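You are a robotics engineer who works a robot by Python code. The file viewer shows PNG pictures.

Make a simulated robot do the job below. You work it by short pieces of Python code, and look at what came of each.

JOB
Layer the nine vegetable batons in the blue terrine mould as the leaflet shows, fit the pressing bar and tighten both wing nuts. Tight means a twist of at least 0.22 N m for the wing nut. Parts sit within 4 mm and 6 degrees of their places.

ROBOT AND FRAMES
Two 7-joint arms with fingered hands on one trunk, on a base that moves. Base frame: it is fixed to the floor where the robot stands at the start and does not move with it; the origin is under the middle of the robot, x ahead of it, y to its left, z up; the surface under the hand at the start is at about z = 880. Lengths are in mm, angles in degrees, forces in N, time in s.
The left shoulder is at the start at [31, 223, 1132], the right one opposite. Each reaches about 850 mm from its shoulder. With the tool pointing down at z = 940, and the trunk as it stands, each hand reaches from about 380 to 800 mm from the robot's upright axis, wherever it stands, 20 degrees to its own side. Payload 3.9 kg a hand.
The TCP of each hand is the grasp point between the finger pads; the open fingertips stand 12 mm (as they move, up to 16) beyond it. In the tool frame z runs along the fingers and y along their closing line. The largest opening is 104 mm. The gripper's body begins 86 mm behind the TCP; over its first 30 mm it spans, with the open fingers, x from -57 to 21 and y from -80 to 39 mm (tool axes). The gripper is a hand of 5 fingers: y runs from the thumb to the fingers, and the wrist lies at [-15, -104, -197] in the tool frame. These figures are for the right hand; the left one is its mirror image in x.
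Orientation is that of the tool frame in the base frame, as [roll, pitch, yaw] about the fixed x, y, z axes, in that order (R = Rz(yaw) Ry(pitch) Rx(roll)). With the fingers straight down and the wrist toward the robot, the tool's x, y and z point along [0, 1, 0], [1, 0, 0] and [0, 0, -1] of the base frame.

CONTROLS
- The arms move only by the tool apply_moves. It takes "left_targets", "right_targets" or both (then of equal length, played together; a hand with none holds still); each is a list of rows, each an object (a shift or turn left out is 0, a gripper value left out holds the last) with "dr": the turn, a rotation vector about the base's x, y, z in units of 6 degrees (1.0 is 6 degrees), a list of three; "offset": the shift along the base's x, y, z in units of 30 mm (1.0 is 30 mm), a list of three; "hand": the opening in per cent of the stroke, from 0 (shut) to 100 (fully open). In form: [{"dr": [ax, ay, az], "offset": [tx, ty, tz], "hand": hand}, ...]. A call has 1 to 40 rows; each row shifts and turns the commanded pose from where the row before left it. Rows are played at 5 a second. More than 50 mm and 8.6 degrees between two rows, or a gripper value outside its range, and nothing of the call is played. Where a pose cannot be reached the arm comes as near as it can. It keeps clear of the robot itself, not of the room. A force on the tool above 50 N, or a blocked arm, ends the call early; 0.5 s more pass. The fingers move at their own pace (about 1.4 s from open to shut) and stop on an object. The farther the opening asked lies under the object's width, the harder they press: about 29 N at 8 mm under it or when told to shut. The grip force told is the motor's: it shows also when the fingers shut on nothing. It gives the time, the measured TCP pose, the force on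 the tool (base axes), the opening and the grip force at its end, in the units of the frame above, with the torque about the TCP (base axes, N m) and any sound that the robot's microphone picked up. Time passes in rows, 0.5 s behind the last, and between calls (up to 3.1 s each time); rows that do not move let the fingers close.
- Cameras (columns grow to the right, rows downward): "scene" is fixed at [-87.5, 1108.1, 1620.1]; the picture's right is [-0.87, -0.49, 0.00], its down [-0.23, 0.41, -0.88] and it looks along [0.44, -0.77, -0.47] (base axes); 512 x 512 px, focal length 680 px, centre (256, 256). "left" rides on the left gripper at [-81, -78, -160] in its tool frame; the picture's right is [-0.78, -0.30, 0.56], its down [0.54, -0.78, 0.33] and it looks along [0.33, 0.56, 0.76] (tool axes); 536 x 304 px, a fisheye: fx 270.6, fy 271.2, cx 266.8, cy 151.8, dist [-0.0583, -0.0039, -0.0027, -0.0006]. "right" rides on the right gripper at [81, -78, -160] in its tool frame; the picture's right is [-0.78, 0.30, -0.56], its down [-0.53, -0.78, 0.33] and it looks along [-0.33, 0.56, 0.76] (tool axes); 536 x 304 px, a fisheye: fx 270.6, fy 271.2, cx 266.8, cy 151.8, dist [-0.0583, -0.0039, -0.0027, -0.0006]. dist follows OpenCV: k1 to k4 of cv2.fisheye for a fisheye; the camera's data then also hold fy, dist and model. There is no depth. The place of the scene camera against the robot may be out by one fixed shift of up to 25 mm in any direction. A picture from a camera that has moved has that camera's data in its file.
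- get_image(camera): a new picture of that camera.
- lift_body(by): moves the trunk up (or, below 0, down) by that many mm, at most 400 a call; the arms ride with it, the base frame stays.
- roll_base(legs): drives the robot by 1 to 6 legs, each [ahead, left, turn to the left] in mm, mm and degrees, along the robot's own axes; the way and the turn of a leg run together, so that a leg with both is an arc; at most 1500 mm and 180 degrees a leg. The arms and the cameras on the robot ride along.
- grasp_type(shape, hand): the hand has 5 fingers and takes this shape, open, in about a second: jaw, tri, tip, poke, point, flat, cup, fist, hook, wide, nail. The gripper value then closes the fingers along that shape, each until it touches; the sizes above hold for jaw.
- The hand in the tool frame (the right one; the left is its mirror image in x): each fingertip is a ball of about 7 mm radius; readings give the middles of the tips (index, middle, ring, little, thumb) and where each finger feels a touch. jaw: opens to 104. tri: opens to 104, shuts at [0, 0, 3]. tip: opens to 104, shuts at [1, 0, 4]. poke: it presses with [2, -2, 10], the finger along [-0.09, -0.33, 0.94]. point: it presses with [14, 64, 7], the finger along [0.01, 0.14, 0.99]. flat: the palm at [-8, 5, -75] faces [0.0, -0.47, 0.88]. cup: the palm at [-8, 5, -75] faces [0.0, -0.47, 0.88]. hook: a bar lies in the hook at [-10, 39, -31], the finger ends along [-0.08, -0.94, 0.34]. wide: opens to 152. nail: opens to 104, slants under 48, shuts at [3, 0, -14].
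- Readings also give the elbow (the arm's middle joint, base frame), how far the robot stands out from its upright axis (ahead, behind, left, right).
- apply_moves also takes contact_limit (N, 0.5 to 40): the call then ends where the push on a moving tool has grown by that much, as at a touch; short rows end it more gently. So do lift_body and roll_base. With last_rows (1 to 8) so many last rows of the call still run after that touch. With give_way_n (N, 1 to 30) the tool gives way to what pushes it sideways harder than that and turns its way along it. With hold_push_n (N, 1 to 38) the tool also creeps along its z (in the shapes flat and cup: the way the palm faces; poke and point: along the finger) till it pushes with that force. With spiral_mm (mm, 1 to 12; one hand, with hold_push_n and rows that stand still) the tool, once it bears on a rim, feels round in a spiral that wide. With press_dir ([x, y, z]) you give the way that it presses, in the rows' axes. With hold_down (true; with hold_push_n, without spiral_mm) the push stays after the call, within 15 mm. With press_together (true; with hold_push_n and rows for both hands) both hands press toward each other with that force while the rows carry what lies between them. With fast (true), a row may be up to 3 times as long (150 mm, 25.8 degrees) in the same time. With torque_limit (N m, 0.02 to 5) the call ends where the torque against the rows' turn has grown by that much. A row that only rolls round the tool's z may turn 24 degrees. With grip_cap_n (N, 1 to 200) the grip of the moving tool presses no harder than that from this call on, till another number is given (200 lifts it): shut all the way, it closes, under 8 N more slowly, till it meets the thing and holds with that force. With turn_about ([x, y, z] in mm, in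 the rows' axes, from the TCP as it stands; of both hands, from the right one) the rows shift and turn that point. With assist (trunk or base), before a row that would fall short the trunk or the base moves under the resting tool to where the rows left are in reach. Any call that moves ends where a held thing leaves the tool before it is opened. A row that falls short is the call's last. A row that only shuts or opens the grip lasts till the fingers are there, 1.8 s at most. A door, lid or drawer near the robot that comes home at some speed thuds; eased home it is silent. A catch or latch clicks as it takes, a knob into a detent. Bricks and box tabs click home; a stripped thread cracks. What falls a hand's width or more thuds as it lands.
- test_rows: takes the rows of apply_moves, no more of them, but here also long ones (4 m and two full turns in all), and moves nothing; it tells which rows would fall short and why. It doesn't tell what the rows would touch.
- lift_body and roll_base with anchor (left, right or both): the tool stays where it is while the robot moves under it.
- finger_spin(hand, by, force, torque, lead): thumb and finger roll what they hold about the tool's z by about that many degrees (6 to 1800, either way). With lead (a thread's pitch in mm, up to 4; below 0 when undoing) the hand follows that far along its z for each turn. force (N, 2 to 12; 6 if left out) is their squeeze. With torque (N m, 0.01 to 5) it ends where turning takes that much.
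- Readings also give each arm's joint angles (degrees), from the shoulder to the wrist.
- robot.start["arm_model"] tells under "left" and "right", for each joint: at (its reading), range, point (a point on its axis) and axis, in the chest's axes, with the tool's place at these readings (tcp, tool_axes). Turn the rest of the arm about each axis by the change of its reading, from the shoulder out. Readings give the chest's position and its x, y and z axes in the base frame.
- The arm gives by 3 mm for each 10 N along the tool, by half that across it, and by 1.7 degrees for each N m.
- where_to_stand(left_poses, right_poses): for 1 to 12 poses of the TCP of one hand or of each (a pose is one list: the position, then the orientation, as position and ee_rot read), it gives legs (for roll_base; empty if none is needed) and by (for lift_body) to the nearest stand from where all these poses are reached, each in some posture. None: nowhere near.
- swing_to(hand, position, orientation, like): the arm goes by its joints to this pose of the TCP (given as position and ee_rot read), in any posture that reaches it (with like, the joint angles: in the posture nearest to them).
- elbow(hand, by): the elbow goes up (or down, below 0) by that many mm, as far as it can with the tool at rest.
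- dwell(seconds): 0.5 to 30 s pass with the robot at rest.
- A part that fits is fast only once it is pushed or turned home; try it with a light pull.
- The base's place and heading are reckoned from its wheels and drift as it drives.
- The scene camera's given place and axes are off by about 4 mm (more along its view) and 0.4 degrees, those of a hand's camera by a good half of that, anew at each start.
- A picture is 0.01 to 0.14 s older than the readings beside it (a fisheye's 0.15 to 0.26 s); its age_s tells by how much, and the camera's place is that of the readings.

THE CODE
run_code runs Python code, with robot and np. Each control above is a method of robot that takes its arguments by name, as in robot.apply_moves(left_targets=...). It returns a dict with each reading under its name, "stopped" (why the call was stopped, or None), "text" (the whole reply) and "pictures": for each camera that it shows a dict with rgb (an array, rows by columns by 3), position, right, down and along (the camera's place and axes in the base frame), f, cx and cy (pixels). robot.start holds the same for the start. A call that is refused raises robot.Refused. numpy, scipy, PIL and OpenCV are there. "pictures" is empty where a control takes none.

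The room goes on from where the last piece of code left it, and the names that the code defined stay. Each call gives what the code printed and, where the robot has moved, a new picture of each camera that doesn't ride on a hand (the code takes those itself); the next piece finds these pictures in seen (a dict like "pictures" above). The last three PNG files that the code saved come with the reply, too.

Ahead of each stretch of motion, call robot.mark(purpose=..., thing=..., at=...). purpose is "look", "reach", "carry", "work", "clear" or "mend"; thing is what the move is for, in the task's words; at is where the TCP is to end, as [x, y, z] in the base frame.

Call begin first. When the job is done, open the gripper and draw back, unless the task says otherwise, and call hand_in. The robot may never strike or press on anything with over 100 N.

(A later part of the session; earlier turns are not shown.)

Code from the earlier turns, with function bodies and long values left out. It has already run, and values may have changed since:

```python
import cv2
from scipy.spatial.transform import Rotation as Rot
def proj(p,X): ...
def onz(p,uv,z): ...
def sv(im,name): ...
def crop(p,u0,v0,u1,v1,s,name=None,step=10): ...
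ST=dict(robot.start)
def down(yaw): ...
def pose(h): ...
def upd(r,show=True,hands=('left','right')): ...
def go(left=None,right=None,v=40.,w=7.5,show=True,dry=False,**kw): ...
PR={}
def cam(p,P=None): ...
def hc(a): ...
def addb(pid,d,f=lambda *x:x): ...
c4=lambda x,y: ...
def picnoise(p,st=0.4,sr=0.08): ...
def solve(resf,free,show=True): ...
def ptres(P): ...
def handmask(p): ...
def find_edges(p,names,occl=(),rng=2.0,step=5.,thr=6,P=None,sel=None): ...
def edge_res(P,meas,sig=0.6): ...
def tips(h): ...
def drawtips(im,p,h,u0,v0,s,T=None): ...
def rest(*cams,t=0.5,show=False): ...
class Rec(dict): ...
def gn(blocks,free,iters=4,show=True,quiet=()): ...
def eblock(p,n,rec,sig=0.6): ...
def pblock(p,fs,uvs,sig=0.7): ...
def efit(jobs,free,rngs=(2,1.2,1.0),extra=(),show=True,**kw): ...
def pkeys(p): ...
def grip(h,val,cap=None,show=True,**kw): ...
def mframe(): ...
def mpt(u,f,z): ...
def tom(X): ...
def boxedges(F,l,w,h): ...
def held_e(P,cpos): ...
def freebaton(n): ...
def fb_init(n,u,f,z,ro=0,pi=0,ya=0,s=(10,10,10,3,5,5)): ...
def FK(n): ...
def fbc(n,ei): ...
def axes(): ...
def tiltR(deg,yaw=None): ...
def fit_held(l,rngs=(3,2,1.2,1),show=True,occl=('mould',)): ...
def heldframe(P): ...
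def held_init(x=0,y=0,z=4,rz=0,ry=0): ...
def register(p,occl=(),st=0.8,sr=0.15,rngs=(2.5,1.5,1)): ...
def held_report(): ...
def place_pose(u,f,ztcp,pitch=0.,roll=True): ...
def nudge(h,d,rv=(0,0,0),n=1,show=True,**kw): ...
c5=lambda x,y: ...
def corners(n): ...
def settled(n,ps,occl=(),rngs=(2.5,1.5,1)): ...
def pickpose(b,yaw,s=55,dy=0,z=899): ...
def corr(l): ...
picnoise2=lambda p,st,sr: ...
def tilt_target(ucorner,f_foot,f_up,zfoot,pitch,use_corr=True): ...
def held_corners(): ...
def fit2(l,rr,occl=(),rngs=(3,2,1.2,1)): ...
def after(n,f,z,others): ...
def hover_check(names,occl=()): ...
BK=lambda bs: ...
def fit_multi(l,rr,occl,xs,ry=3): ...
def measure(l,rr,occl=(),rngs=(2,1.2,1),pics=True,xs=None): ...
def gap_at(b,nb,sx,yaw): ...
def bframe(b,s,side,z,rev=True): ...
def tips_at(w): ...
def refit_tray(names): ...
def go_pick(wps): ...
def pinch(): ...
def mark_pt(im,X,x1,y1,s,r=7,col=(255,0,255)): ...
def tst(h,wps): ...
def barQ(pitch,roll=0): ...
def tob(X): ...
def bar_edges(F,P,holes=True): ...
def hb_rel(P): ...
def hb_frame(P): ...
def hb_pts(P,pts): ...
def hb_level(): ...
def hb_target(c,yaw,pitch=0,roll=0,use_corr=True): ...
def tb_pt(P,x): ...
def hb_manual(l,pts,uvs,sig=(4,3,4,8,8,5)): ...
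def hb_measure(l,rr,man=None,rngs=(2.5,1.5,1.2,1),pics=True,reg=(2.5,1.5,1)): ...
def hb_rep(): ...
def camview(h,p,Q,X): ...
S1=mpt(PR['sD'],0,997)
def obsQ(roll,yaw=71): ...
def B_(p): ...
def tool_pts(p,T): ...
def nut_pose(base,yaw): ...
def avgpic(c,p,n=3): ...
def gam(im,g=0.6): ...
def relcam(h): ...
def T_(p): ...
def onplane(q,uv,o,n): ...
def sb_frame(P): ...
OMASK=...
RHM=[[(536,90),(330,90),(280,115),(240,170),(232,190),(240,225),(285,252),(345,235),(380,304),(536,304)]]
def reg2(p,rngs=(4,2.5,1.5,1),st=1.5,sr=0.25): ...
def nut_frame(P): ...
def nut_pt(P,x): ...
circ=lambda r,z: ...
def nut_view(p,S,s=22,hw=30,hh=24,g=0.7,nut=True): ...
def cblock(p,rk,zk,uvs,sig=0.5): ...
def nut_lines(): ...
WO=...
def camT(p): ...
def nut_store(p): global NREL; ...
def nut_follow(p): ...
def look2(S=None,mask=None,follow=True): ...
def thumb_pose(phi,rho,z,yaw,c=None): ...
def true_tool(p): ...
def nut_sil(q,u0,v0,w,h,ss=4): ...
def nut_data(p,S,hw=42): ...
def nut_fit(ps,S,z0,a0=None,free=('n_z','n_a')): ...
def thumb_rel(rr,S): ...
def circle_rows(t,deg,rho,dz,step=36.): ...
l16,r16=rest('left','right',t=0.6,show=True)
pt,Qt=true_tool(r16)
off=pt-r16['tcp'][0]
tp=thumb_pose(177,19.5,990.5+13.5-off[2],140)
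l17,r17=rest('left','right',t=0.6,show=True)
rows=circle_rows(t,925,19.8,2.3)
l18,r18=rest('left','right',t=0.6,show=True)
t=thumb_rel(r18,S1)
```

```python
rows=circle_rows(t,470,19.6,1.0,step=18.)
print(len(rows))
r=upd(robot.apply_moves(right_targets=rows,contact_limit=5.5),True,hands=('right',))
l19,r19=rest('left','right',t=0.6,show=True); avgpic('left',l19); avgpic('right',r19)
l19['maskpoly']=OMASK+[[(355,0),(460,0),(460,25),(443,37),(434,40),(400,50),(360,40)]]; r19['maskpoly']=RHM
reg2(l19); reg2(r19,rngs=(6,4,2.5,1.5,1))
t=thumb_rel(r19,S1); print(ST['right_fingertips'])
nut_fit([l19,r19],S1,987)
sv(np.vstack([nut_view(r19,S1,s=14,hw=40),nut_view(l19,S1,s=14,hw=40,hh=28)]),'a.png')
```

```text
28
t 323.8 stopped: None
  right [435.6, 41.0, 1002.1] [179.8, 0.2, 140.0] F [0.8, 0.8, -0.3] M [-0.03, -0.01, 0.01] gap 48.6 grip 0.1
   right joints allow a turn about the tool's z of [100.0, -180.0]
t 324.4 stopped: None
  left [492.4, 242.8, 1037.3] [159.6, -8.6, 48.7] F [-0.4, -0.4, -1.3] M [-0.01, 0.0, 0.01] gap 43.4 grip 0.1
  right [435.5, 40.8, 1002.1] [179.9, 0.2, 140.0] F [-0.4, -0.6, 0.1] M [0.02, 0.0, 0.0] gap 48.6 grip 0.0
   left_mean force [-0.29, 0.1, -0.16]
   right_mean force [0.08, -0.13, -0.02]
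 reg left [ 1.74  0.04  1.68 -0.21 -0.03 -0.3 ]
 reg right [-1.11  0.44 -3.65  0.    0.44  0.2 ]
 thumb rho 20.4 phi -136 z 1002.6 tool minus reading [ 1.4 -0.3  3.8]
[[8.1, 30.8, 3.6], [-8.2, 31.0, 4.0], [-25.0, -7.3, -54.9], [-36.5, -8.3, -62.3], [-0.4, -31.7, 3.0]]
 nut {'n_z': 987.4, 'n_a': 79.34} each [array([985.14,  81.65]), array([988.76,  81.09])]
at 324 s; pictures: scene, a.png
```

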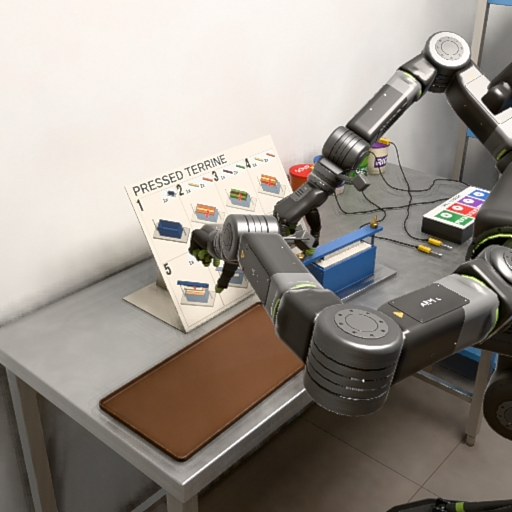

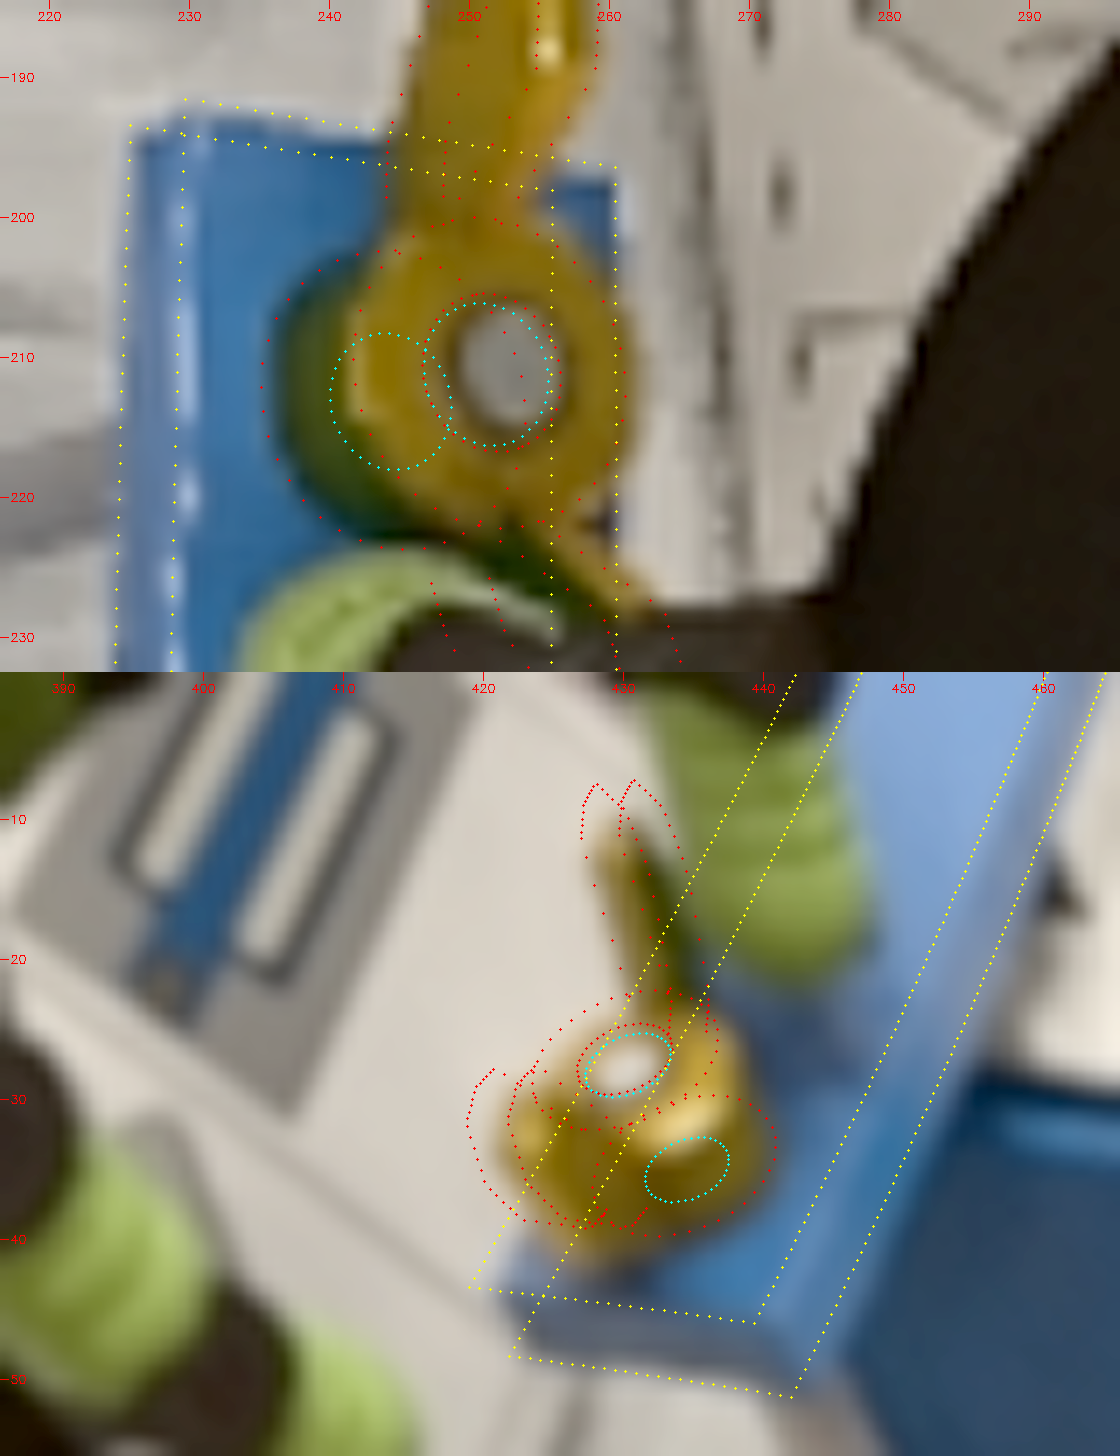

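```python
def pinch_pose(S,yaw,z,off=(1.6,-0.7,0.3)):
    Q=down(yaw); p=np.array([S[0],S[1],z])-Q.apply([-0.8,1.0,0])-np.array(off); return p,Q
p0,R0=pose('right')
wps=[(p0+[-2,-4,15],down(150),46),(*pinch_pose(S1,185,1025),40),(*pinch_pose(S1,228,1023),30),(*pinch_pose(S1,246,1004),30)]
print(tst('right',wps+[pinch_pose(S1,a,999.5) for a in range(246,100,-20)]))
robot.mark(purpose='reach',thing='second wing nut',at=[float(x) for x in wps[-1][0].round(0)])
r=go(right=wps,v=20,w=8)
l20,r20=rest('left','right',t=0.6,show=True); avgpic('left',l20); avgpic('right',r20)
l20['maskpoly']=OMASK+[[(355,0),(470,0),(470,30),(450,42),(434,42),(400,50),(360,40)]]; r20['maskpoly']=RHM
reg2(l20); reg2(r20,rngs=(6,4,2.5,1.5,1))
pt,Qt=true_tool(r20); print('true tool',pt.round(1),Qt.as_euler('xyz',degrees=True).round(1),'stud in tool',Qt.inv().apply(S1-pt).round(1))
PR['n_z']=986.6
sv(np.vstack([nut_view(r20,S1,s=14,hw=40),nut_view(l20,S1,s=14,hw=40,hh=28)]),'a.png')
```

```text
every row is in reach
right fingertips at the last pose, as now bent (base frame): [[456.0, 49.0, 996.0], [461.0, 33.0, 996.0], [429.0, 7.0, 1055.0], [431.0, -4.0, 1062.0], [398.0, 24.0, 997.0]]
t 328.0 stopped: None
  right [430.1, 32.2, 1003.7] [179.8, -0.1, -113.8] F [0.0, 0.7, 0.0] M [-0.03, -0.04, -0.01] gap 30.8 grip 0.0
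   right joints allow a turn about the tool's z of [210.0, -70.0]
t 328.6 stopped: None
  left [492.5, 242.9, 1037.2] [159.6, -8.6, 48.7] F [0.5, 0.3, -0.3] M [0.01, 0.01, 0.03] gap 43.4 grip 0.1
  right [430.1, 32.4, 1003.8] [179.8, -0.2, -113.9] F [0.7, 0.3, 0.1] M [-0.01, 0.01, -0.01] gap 30.8 grip 0.1
   left_mean force [-0.14, 0.05, -0.03]
   right_mean force [-0.06, 0.06, 0.02]
 reg left [ 1.63  0.33  1.81 -0.17 -0.   -0.33]
 reg right [ 0.55  2.8  -5.27  0.67  0.44  0.22]
true tool [ 433.5   31.5 1011.1] [ 179.2   -0.1 -114. ] stud in tool [ 1.4  1.7 14.1]
at 329 s; pictures: scene, a.png
```

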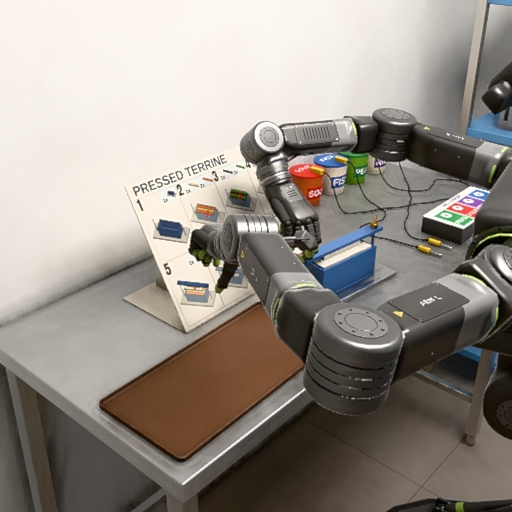

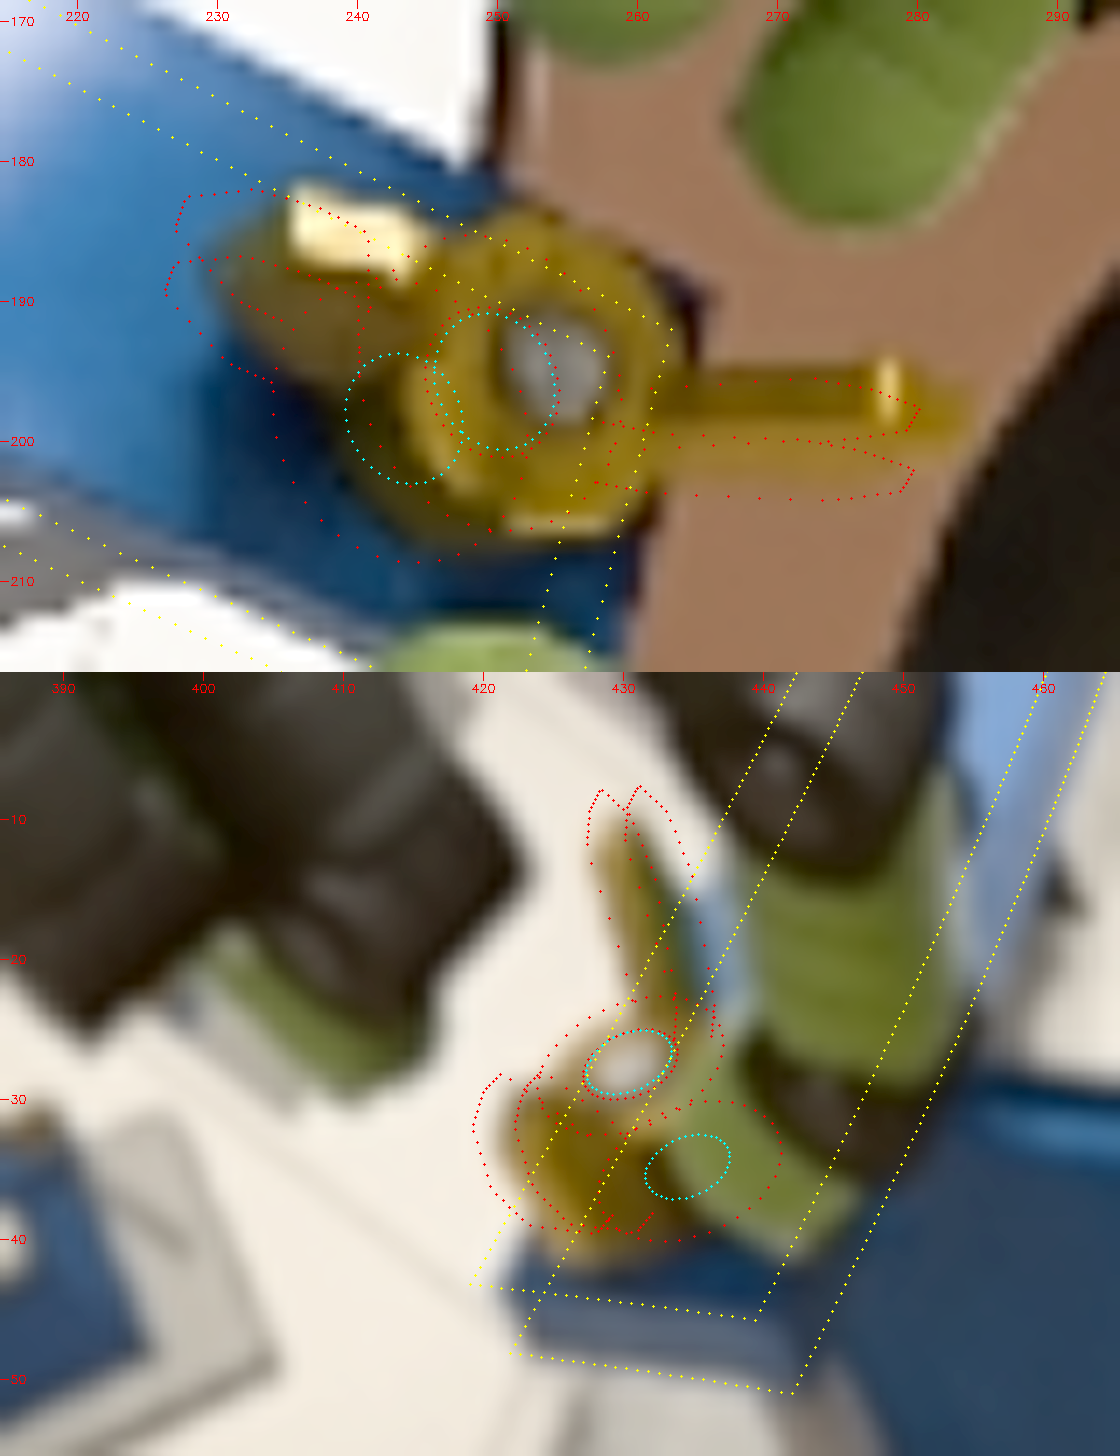

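```python
q=cam(T_(r20))
for zz in (6,7,8): print(zz,onz(q,(254.3,194.6),zz).round(1))
sv(cv2.resize(r20['rgb'],None,fx=2,fy=2,interpolation=cv2.INTER_CUBIC),'b.png')
```

```text
6 [2.  0.5 6. ]
7 [1.5 1.  7. ]
8 [1.1 1.5 8. ]
at 329 s; pictures: b.png
```

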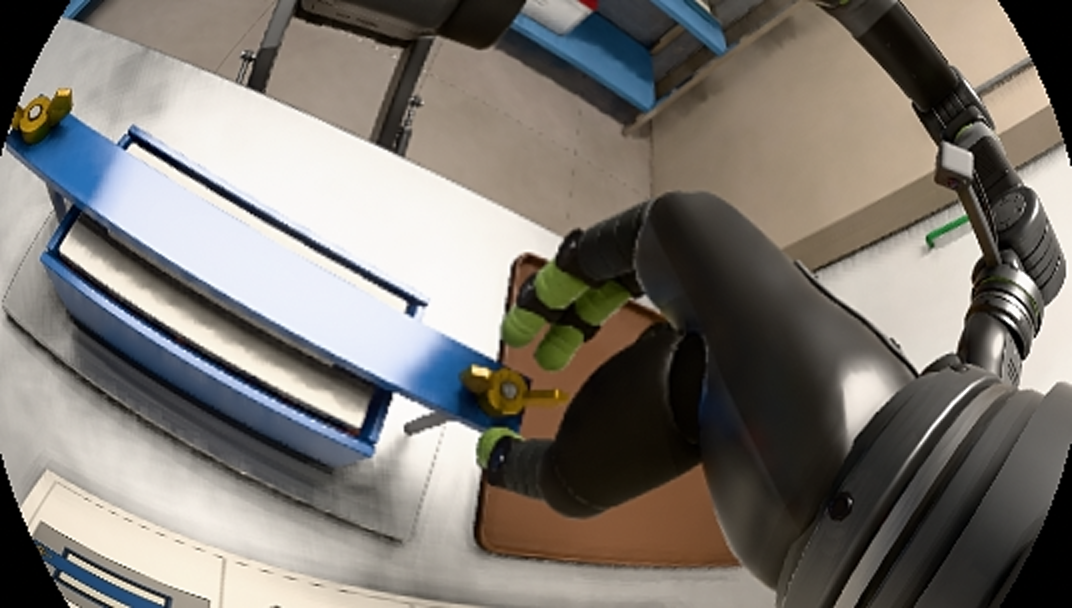

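```python
Q=pose('right')[1]; d=Q.apply([2.3,0,5.0]); print(d.round(2))
r=nudge('right',d,n=2,contact_limit=3)
r=grip('right',0,29)
l21,r21=rest('left','right',t=0.6,show=True); avgpic('left',l21); avgpic('right',r21)
print(ST['right_fingertips'])
sv(np.vstack([gam(crop(l21,385,0,475,60,12,step=10),0.7),gam(crop(r21,215,165,305,235,12,step=10),0.8)]),'a.png')
```

```text
[-0.95 -2.11 -4.99]
t 329.3 stopped: None
  right [430.1, 30.0, 997.4] [179.8, -0.2, -113.8] F [0.9, -0.5, -0.4] M [-0.01, 0.0, -0.03] gap 30.8 grip 0.0
   right joints allow a turn about the tool's z of [210.0, -80.0]
t 331.1 stopped: None
  right [430.1, 27.4, 1001.8] [180.0, -0.2, -113.9] F [0.0, -2.5, 6.8] M [-0.07, 0.0, 0.0] gap 7.3 grip 22.8
   left_mean force [-0.05, 0.04, 0.09]
   right_mean force [-0.15, -0.38, 1.36]
   right_touch [[5.1, 3.7, 5.6], [-5.9, 8.6, 9.3], None, None, [-3.1, -5.8, 7.6]]
   right joints allow a turn about the tool's z of [210.0, -80.0]
  tips [[8.7, 5.1, 2.6], [-9.6, 12.1, 3.4], [-25.0, -6.6, -59.9], [-35.8, -8.4, -67.0], [-0.1, -6.0, 0.6]]
t 331.7 stopped: None
  left [492.5, 241.5, 1038.7] [159.6, -8.6, 48.7] F [0.5, -0.1, -0.3] M [0.01, -0.02, 0.02] gap 43.4 grip 0.1
  right [428.8, 27.5, 1001.9] [179.8, -0.4, -114.0] F [-0.9, -2.8, 5.6] M [-0.06, 0.1, -0.03] gap 6.8 grip 27.6
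   left_mean force [0.3, -0.21, -0.12]
   right_mean force [-1.45, -3.13, 5.83]
   right_touch [[3.2, 6.0, 8.9], [-6.6, 8.3, 7.8], None, None, [-4.2, -7.7, 8.4]]
[[6.7, 4.7, 4.0], [-9.6, 12.1, 3.4], [-25.1, -6.2, -63.7], [-36.3, -7.0, -69.5], [-1.2, -5.9, 1.1]]
at 332 s; pictures: scene, a.png
```

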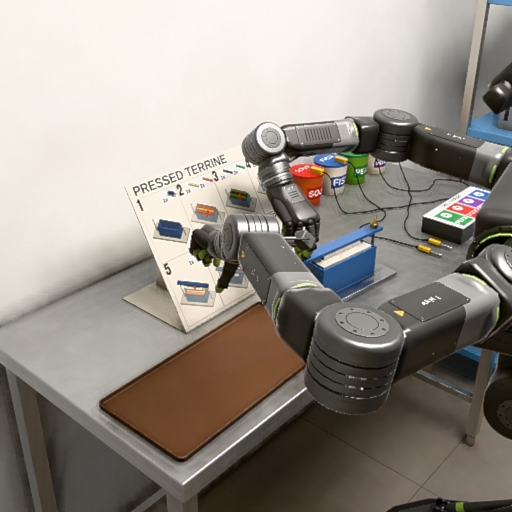

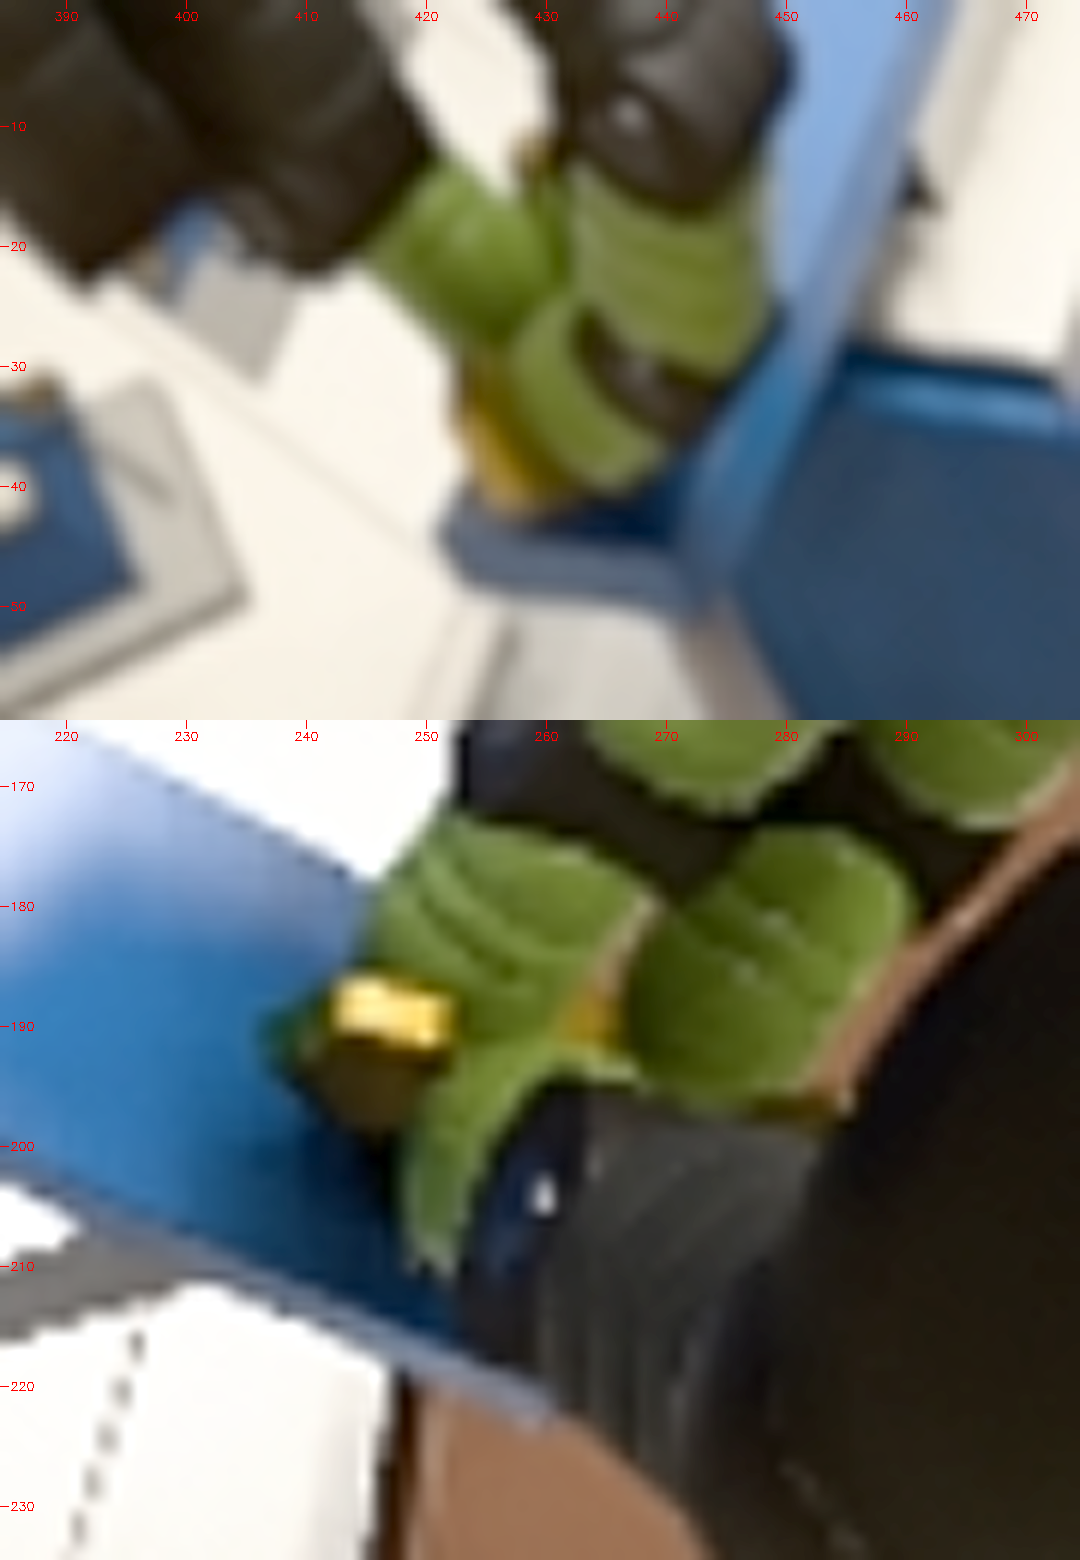

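```python
print(WO, PR['Rh'],PR['Hh'],PR['ri'],PR['sb_z'])
print({k:round(v,2) for k,v in PR.items() if k.startswith('sb_')})
# wing outline against the hand picture of a free nut, for the heights
sv(np.vstack([gam(crop(r20,215,170,300,220,12,step=10),0.7),gam(crop(r18,185,190,270,270,12,step=10),0.7)]),'a.png')
```

```text
[[10.49  4.47]
 [13.72  5.43]
 [20.96 12.47]
 [22.65 17.19]
 [20.72 21.12]
 [17.23 21.53]
 [13.78 20.47]
 [ 8.   10.  ]] 8.269355604881198 10.178960723758086 4.215408795922313 986.9115147218741
{'sb_u': 0.04, 'sb_f': 0.6, 'sb_z': 986.91, 'sb_ro': -0.77, 'sb_pi': -0.09, 'sb_ya': -0.13}
at 332 s; pictures: a.png
```

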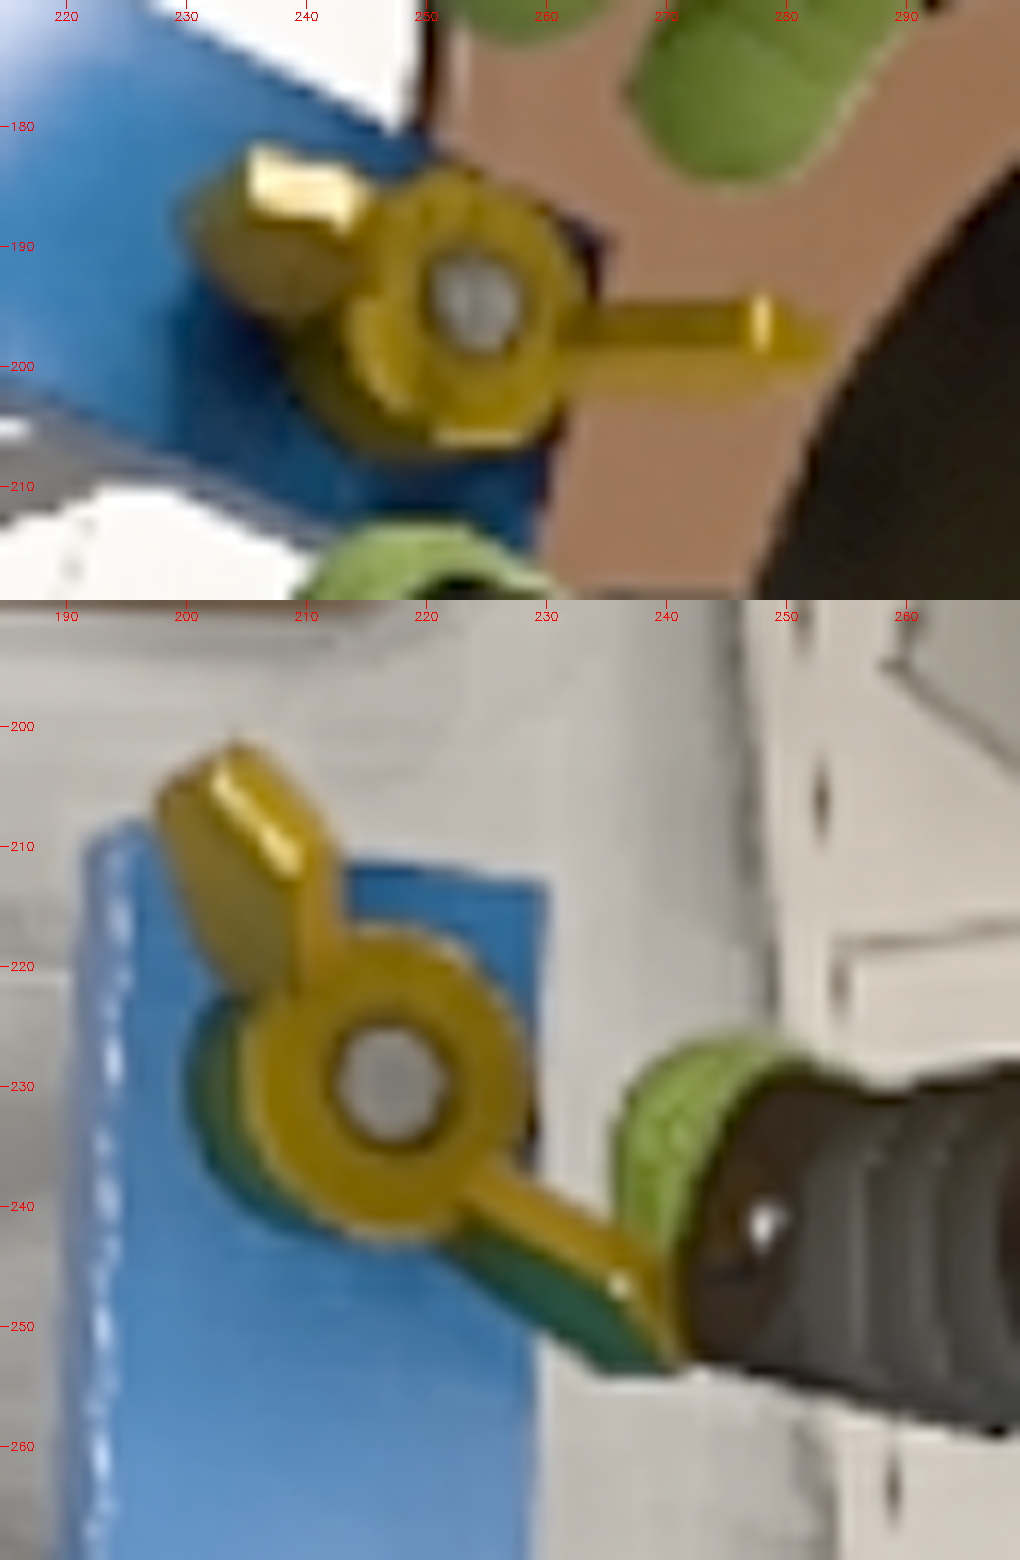

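```python
robot.mark(purpose='mend',thing='second wing nut',at=[425,18,1002])
r=upd(robot.grasp_type(shape='jaw',hand='right'),True,hands=('right',))
Q=pose('right')[1]; d=Q.apply([13.2,1.0,-3.3])
rows=[{'offset':[float(x) for x in d*a/30],'hand':h} for a,h in ((0.2,70),(0.3,50),(0.3,35),(0.2,30),(0,30))]
r=upd(robot.apply_moves(right_targets=rows,grip_cap_n=20),True,hands=('right',))
l22,r22=rest('left','right',t=0.6,show=True); avgpic('left',l22); avgpic('right',r22)
print(ST['right_fingertips'])
sv(np.vstack([gam(crop(l22,385,0,475,60,12,step=10),0.7),gam(crop(r22,225,150,315,230,12,step=10),0.8)]),'a.png')
```

```text
t 332.6 stopped: None
  right [431.2, 28.4, 997.4] [179.9, -0.4, -113.9] F [-0.3, -0.6, 0.5] M [-0.01, 0.0, -0.02] gap 95.5 grip 0.1
t 334.1 stopped: None
  right [424.0, 16.1, 1002.4] [180.0, -0.4, -113.9] F [-0.3, 0.5, -0.4] M [0.01, 0.01, -0.02] gap 31.4 grip 0.0
   right joints allow a turn about the tool's z of [240.0, -80.0]
t 334.7 stopped: None
  left [492.7, 242.4, 1038.9] [159.6, -8.6, 48.7] F [0.2, 0.8, -0.7] M [0.0, -0.01, -0.02] gap 43.4 grip 0.0
  right [424.8, 16.6, 1002.7] [179.9, -0.4, -113.9] F [0.6, -0.2, 0.4] M [0.01, 0.01, -0.01] gap 30.4 grip 0.0
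   left_mean force [0.22, 0.23, 0.04]
   right_mean force [-0.14, 0.43, 0.06]
[[6.6, 22.4, 4.1], [-10.8, 22.1, 3.7], [-27.2, 23.8, 0.0], [-42.4, 24.8, -12.0], [-0.3, -23.2, 3.0]]
at 335 s; pictures: scene, a.png
```

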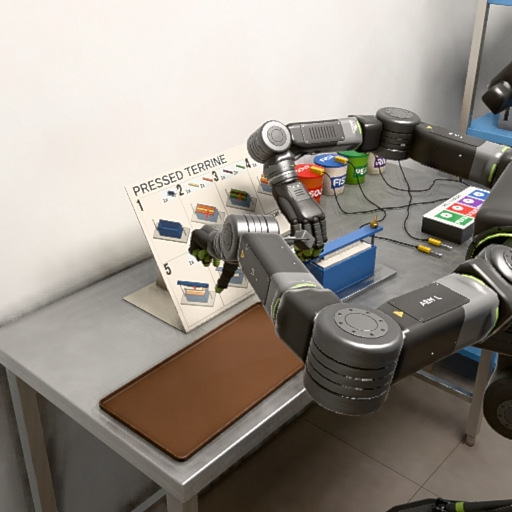

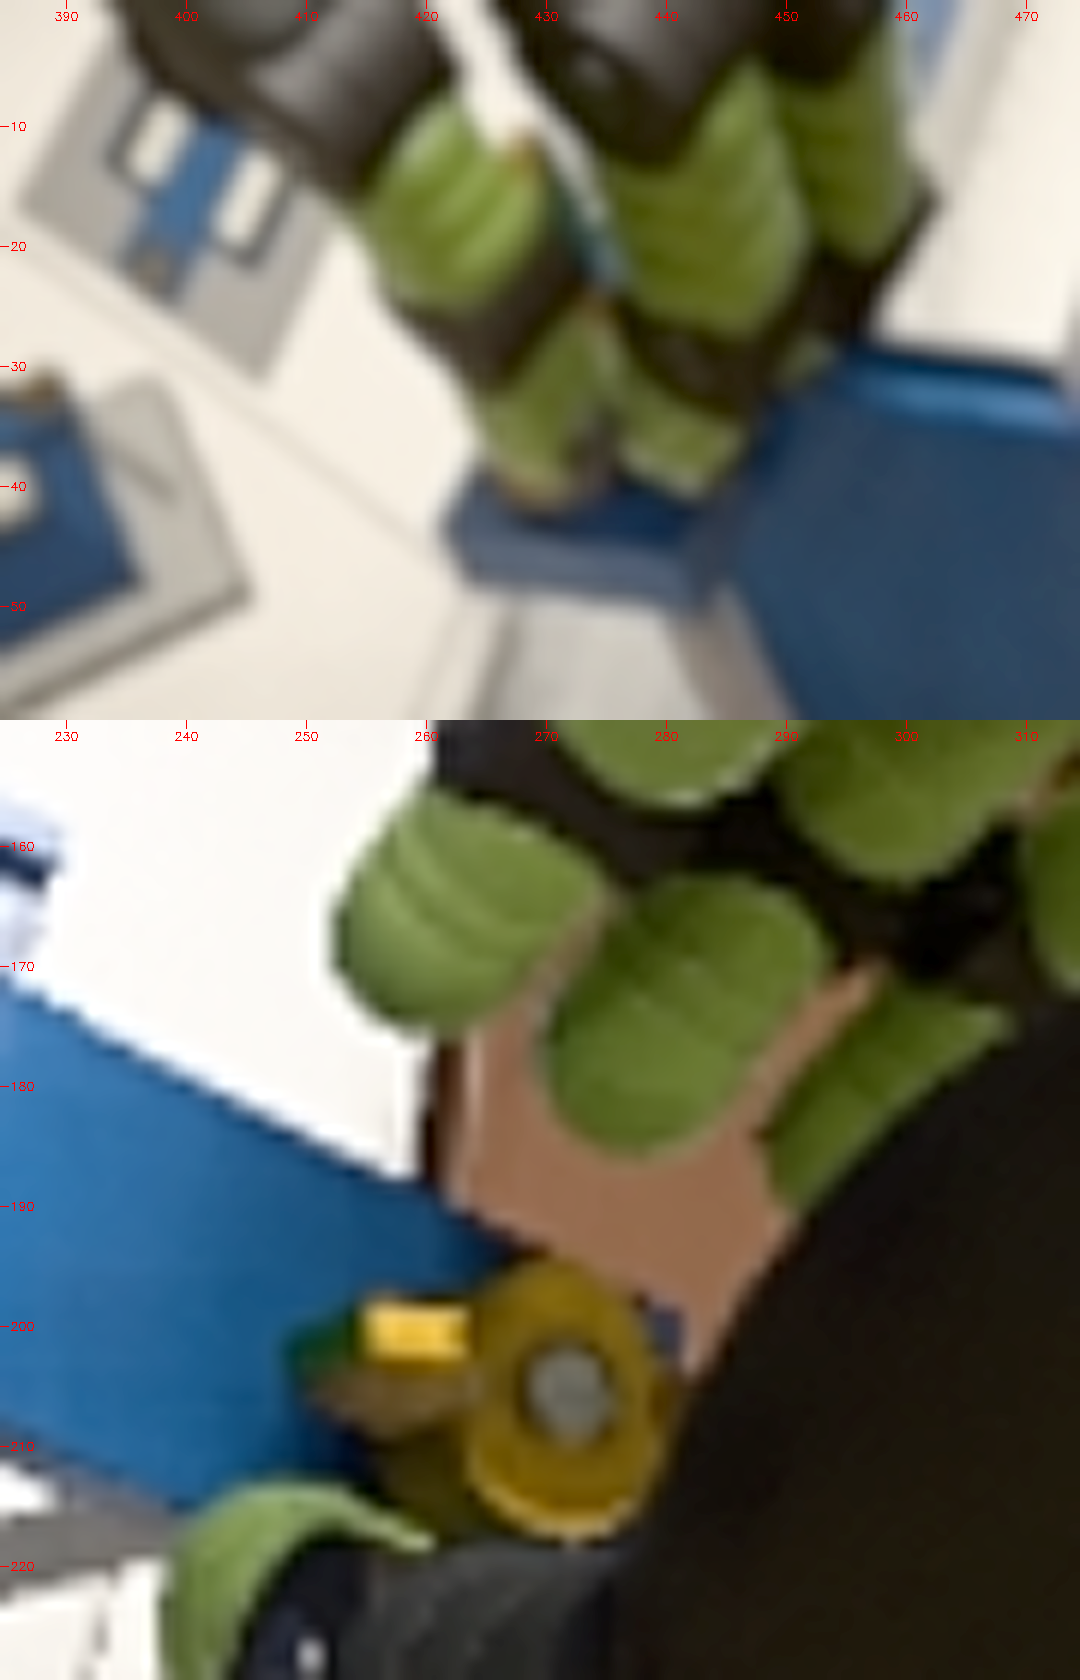

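```python
q=cam(T_(r22))
for zz in (5,6,7): print(zz,onz(q,(271.8,205.6),zz).round(1))
def nut_tool_view(p,ax,zb,skew,box=(225,150,315,230),s=12):
    q=cam(T_(p)); L=nut_lines(); c,s_=np.cos(np.radians(skew)),np.sin(np.radians(skew))
    X=np.stack([ax[0]+c*L[:,0]+s_*L[:,1],ax[1]-s_*L[:,0]+c*L[:,1],zb-L[:,2]],1)
    im=gam(crop(p,*box,s,step=10),0.8)
    for u,v in proj(q,X): cv2.circle(im,(int((u-box[0]+.5)*s),int((v-box[1]+.5)*s)),1,(255,0,0),-1)
    return im
a=onz(q,(271.8,205.6),6)
sv(np.vstack([nut_tool_view(r22,a,16.2,18,box=(235,180,315,230)),nut_tool_view(r20,(1.5,1.0),17.2,15,box=(215,170,295,220))]),'a.png')
```

```text
5 [-14.3  -0.4   5. ]
6 [-14.9   0.1   6. ]
7 [-15.4   0.6   7. ]
at 335 s; pictures: a.png
```

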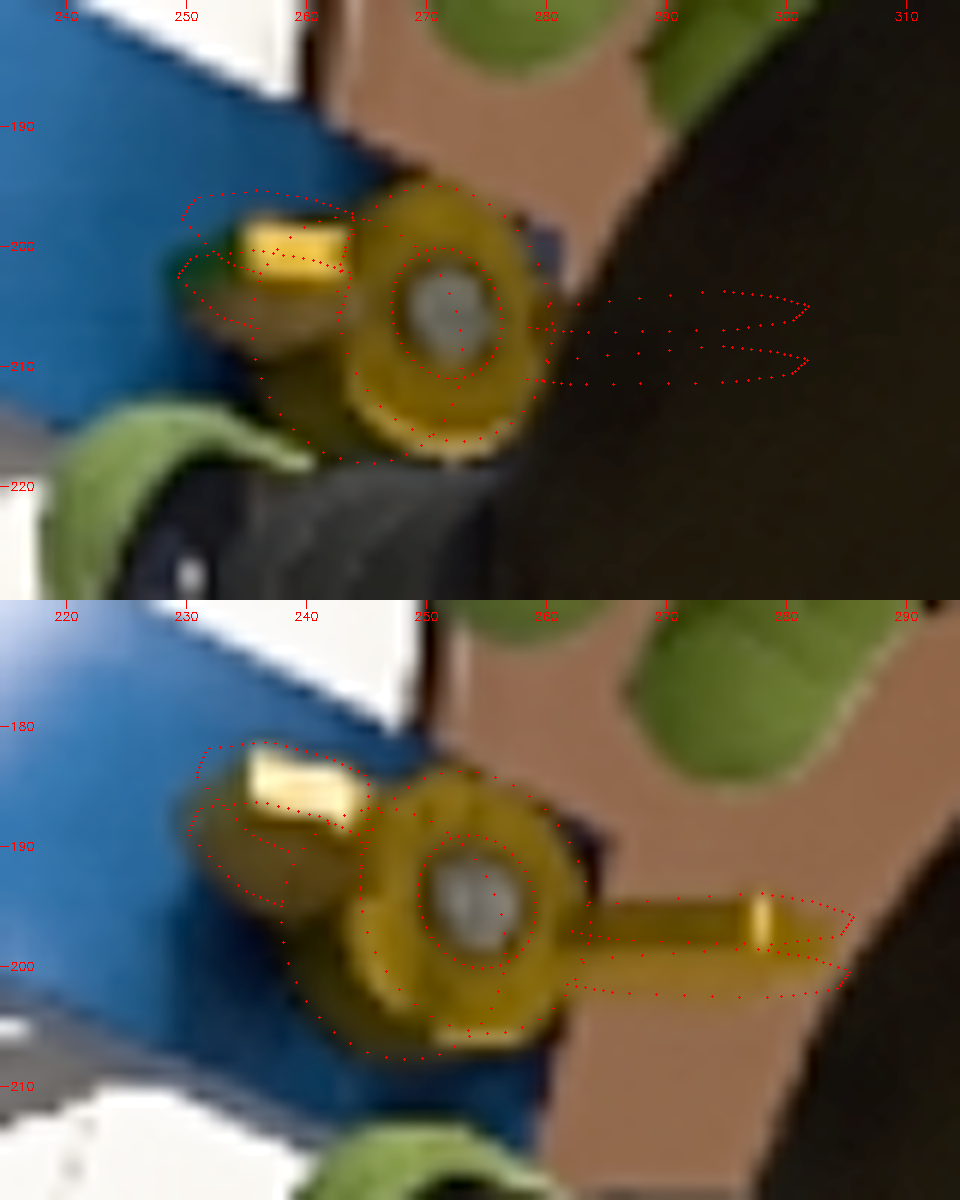

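```python
AX=np.array([-14.9,0.1,0.])
def twist(r=None):
    r=r or ST; Q=Rot.from_euler('xyz',r['right_ee_rot'],degrees=True)
    F=np.array(r['right_force'],float); M=np.array(r['right_moment'],float)
    Ma=M+np.cross(-Q.apply(AX)/1000,F)
    Fm=np.array(r.get('right_mean force',F),float); Mb=M+np.cross(-Q.apply(AX)/1000,Fm)
    print('  twist about stud %.3f (mean F: %.3f)  F tool'%(Ma[2],Mb[2]),Q.inv().apply(Fm).round(1),'yaw %.1f'%(r['right_ee_rot'][2]%360),'tips',r['right_fingertips'])
    return Mb[2]
robot.mark(purpose='work',thing='second wing nut',at=[425,17,1003])
r=grip('right',8,20)
l23,r23=rest('left','right',t=0.5,show=True); avgpic('left',l23); avgpic('right',r23)
twist()
sv(np.vstack([gam(crop(l23,385,0,475,60,12,step=10),0.7),gam(crop(r23,225,150,315,230,12,step=10),0.8)]),'a.png')
```

```text
t 336.5 stopped: None
  right [425.1, 16.4, 1002.7] [179.9, -0.4, -113.8] F [2.0, -1.0, 1.3] M [0.04, 0.02, 0.09] gap 9.7 grip 15.1
   left_mean force [0.13, 0.0, 0.02]
   right_mean force [0.96, -0.46, 0.24]
   right_touch [[4.8, -0.5, 1.4], [-13.8, 9.5, 9.5], [-29.6, 4.8, -1.3], None, [1.5, -3.4, 1.5]]
   right joints allow a turn about the tool's z of [240.0, -80.0]
  tips [[5.9, 4.6, 1.7], [-11.0, 12.0, 2.4], [-27.7, 9.9, -0.5], [-42.6, 10.3, -11.9], [0.8, -9.2, 2.0]]
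t 337.0 stopped: None
  left [492.7, 242.2, 1039.0] [159.6, -8.6, 48.7] F [0.0, -0.2, -0.8] M [0.03, 0.02, -0.01] gap 43.4 grip 0.1
  right [424.7, 16.4, 1003.2] [179.9, -0.4, -113.8] F [-0.6, -2.7, 1.1] M [0.01, 0.01, 0.08] gap 7.7 grip 3.7
   left_mean force [0.26, -0.14, -0.01]
   right_mean force [0.86, -1.52, 0.61]
   right_touch [[5.5, 0.6, 1.7], [-14.7, 8.0, 9.0], [-27.6, 4.3, 0.3], None, [0.3, -3.9, 2.6]]
  twist about stud 0.088 (mean F: 0.101)  F tool [ 1.  -1.4 -0.6] yaw 246.2 tips [[5.9, 4.6, 1.7], [-11.0, 12.2, 3.7], [-26.7, 10.2, 0.6], [-43.3, 8.7, -12.0], [0.1, -9.9, 2.1]]
at 337 s; pictures: scene, a.png
```

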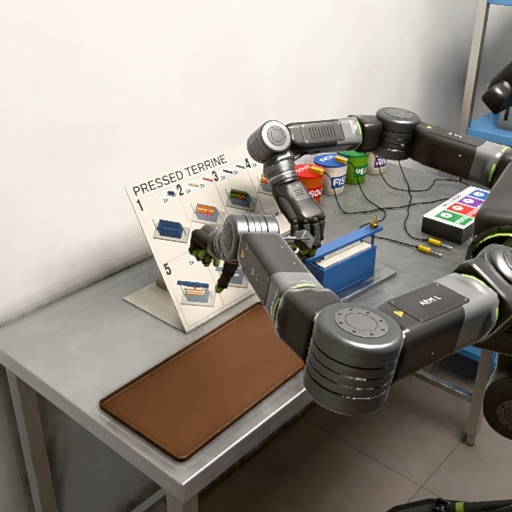

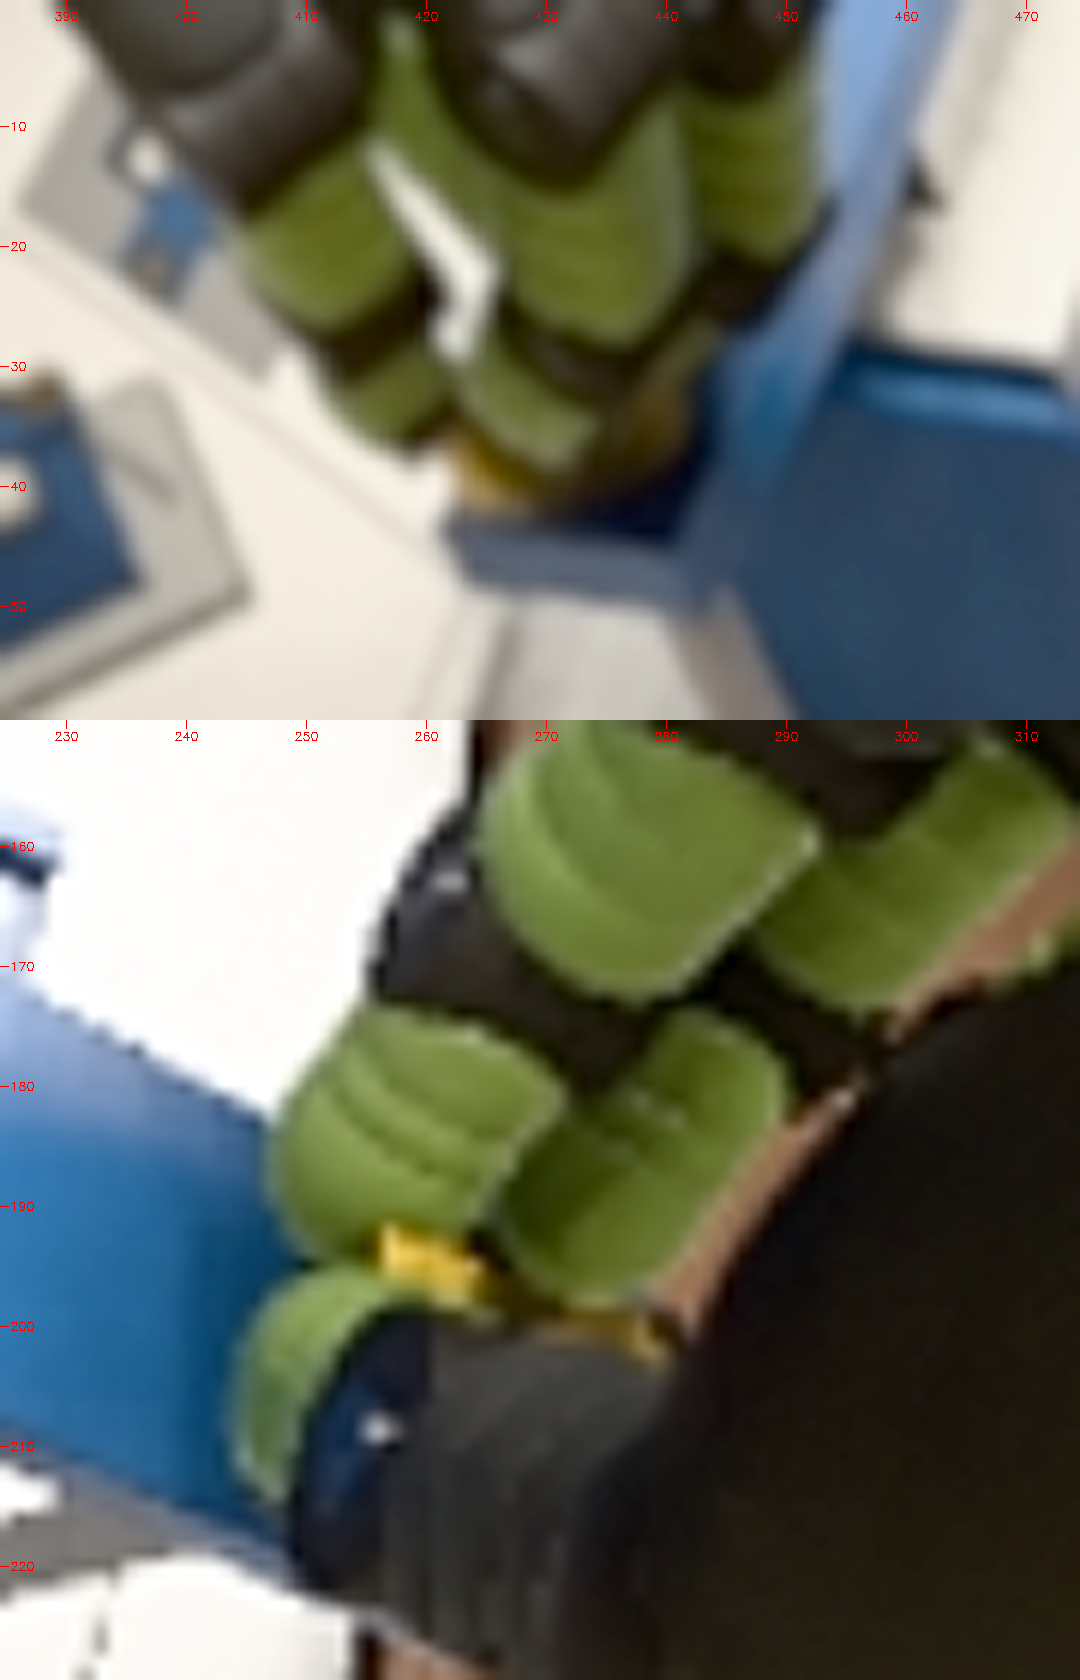

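```python
def turn(deg,lim,step=3.,hand=None,**kw):
    Q=pose('right')[1]; n=int(round(deg/step))
    rows=[{'dr':[0,0,-step/6]} for i in range(n)]
    if hand is not None: rows[0]['hand']=hand
    r=upd(robot.apply_moves(right_targets=rows,turn_about=[float(x) for x in Q.apply(AX)],torque_limit=lim,**kw),True,hands=('right',))
    if 'sound' in r['text'].lower(): print([l for l in r['text'].split('\n') if 'sound' in l.lower()])
    ST.pop('right_mean force',None); twist(); return r
r=turn(30,0.21,hand=0,grip_cap_n=26)
l24,r24=rest('left','right',t=0.5,show=True); avgpic('left',l24); avgpic('right',r24)
twist()
sv(np.vstack([gam(crop(l24,385,0,535,125,7,step=10),0.7),gam(crop(r24,225,150,330,230,10,step=10),0.8)]),'a.png')
```

```text
t 340.6 stopped: stopped in row 10 (right hand): the torque grew by the amount asked; the commanded pose is now the measured one
  right [412.6, 18.1, 1003.6] [179.6, -1.0, -137.5] F [-3.4, -3.7, 1.8] M [0.11, 0.11, 0.18] gap 0.3 grip 25.8
   right_touch [None, [-18.6, 7.3, 9.8], None, None, [-4.1, 0.2, 1.0]]
   right joints allow a turn about the tool's z of [210.0, -110.0]
   stopped in row 10 (right hand) the torque grew by the amount asked; the commanded pose is now the measured one
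  twist about stud 0.186 (mean F: 0.186)  F tool [ 5.  -0.4 -1.7] yaw 222.5 tips [[2.8, -3.4, 0.7], [-15.2, 10.0, 5.1], [-26.8, 4.4, -1.7], [-43.2, 4.7, -11.9], [-5.3, -2.4, 1.1]]
t 341.1 stopped: None
  left [491.8, 242.1, 1039.1] [159.5, -8.8, 48.6] F [0.6, -0.8, -0.3] M [0.0, 0.02, 0.0] gap 43.4 grip 0.1
  right [412.6, 18.1, 1003.6] [179.6, -0.9, -137.6] F [-4.6, -4.9, 3.1] M [0.11, 0.05, 0.16] gap 0.3 grip 26.0
   left_mean force [0.19, 0.05, 0.24]
   right_mean force [-4.76, -4.34, 2.9]
   right_touch [None, [-18.7, 6.5, 10.7], None, None, [-3.9, 1.2, 2.3]]
  twist about stud 0.167 (mean F: 0.159)  F tool [ 6.5  0.  -2.8] yaw 222.4 tips [[2.8, -3.4, 0.7], [-15.2, 10.0, 5.1], [-26.8, 4.4, -1.7], [-43.2, 4.7, -11.9], [-5.3, -2.4, 1.1]]
at 341 s; pictures: scene, a.png
```

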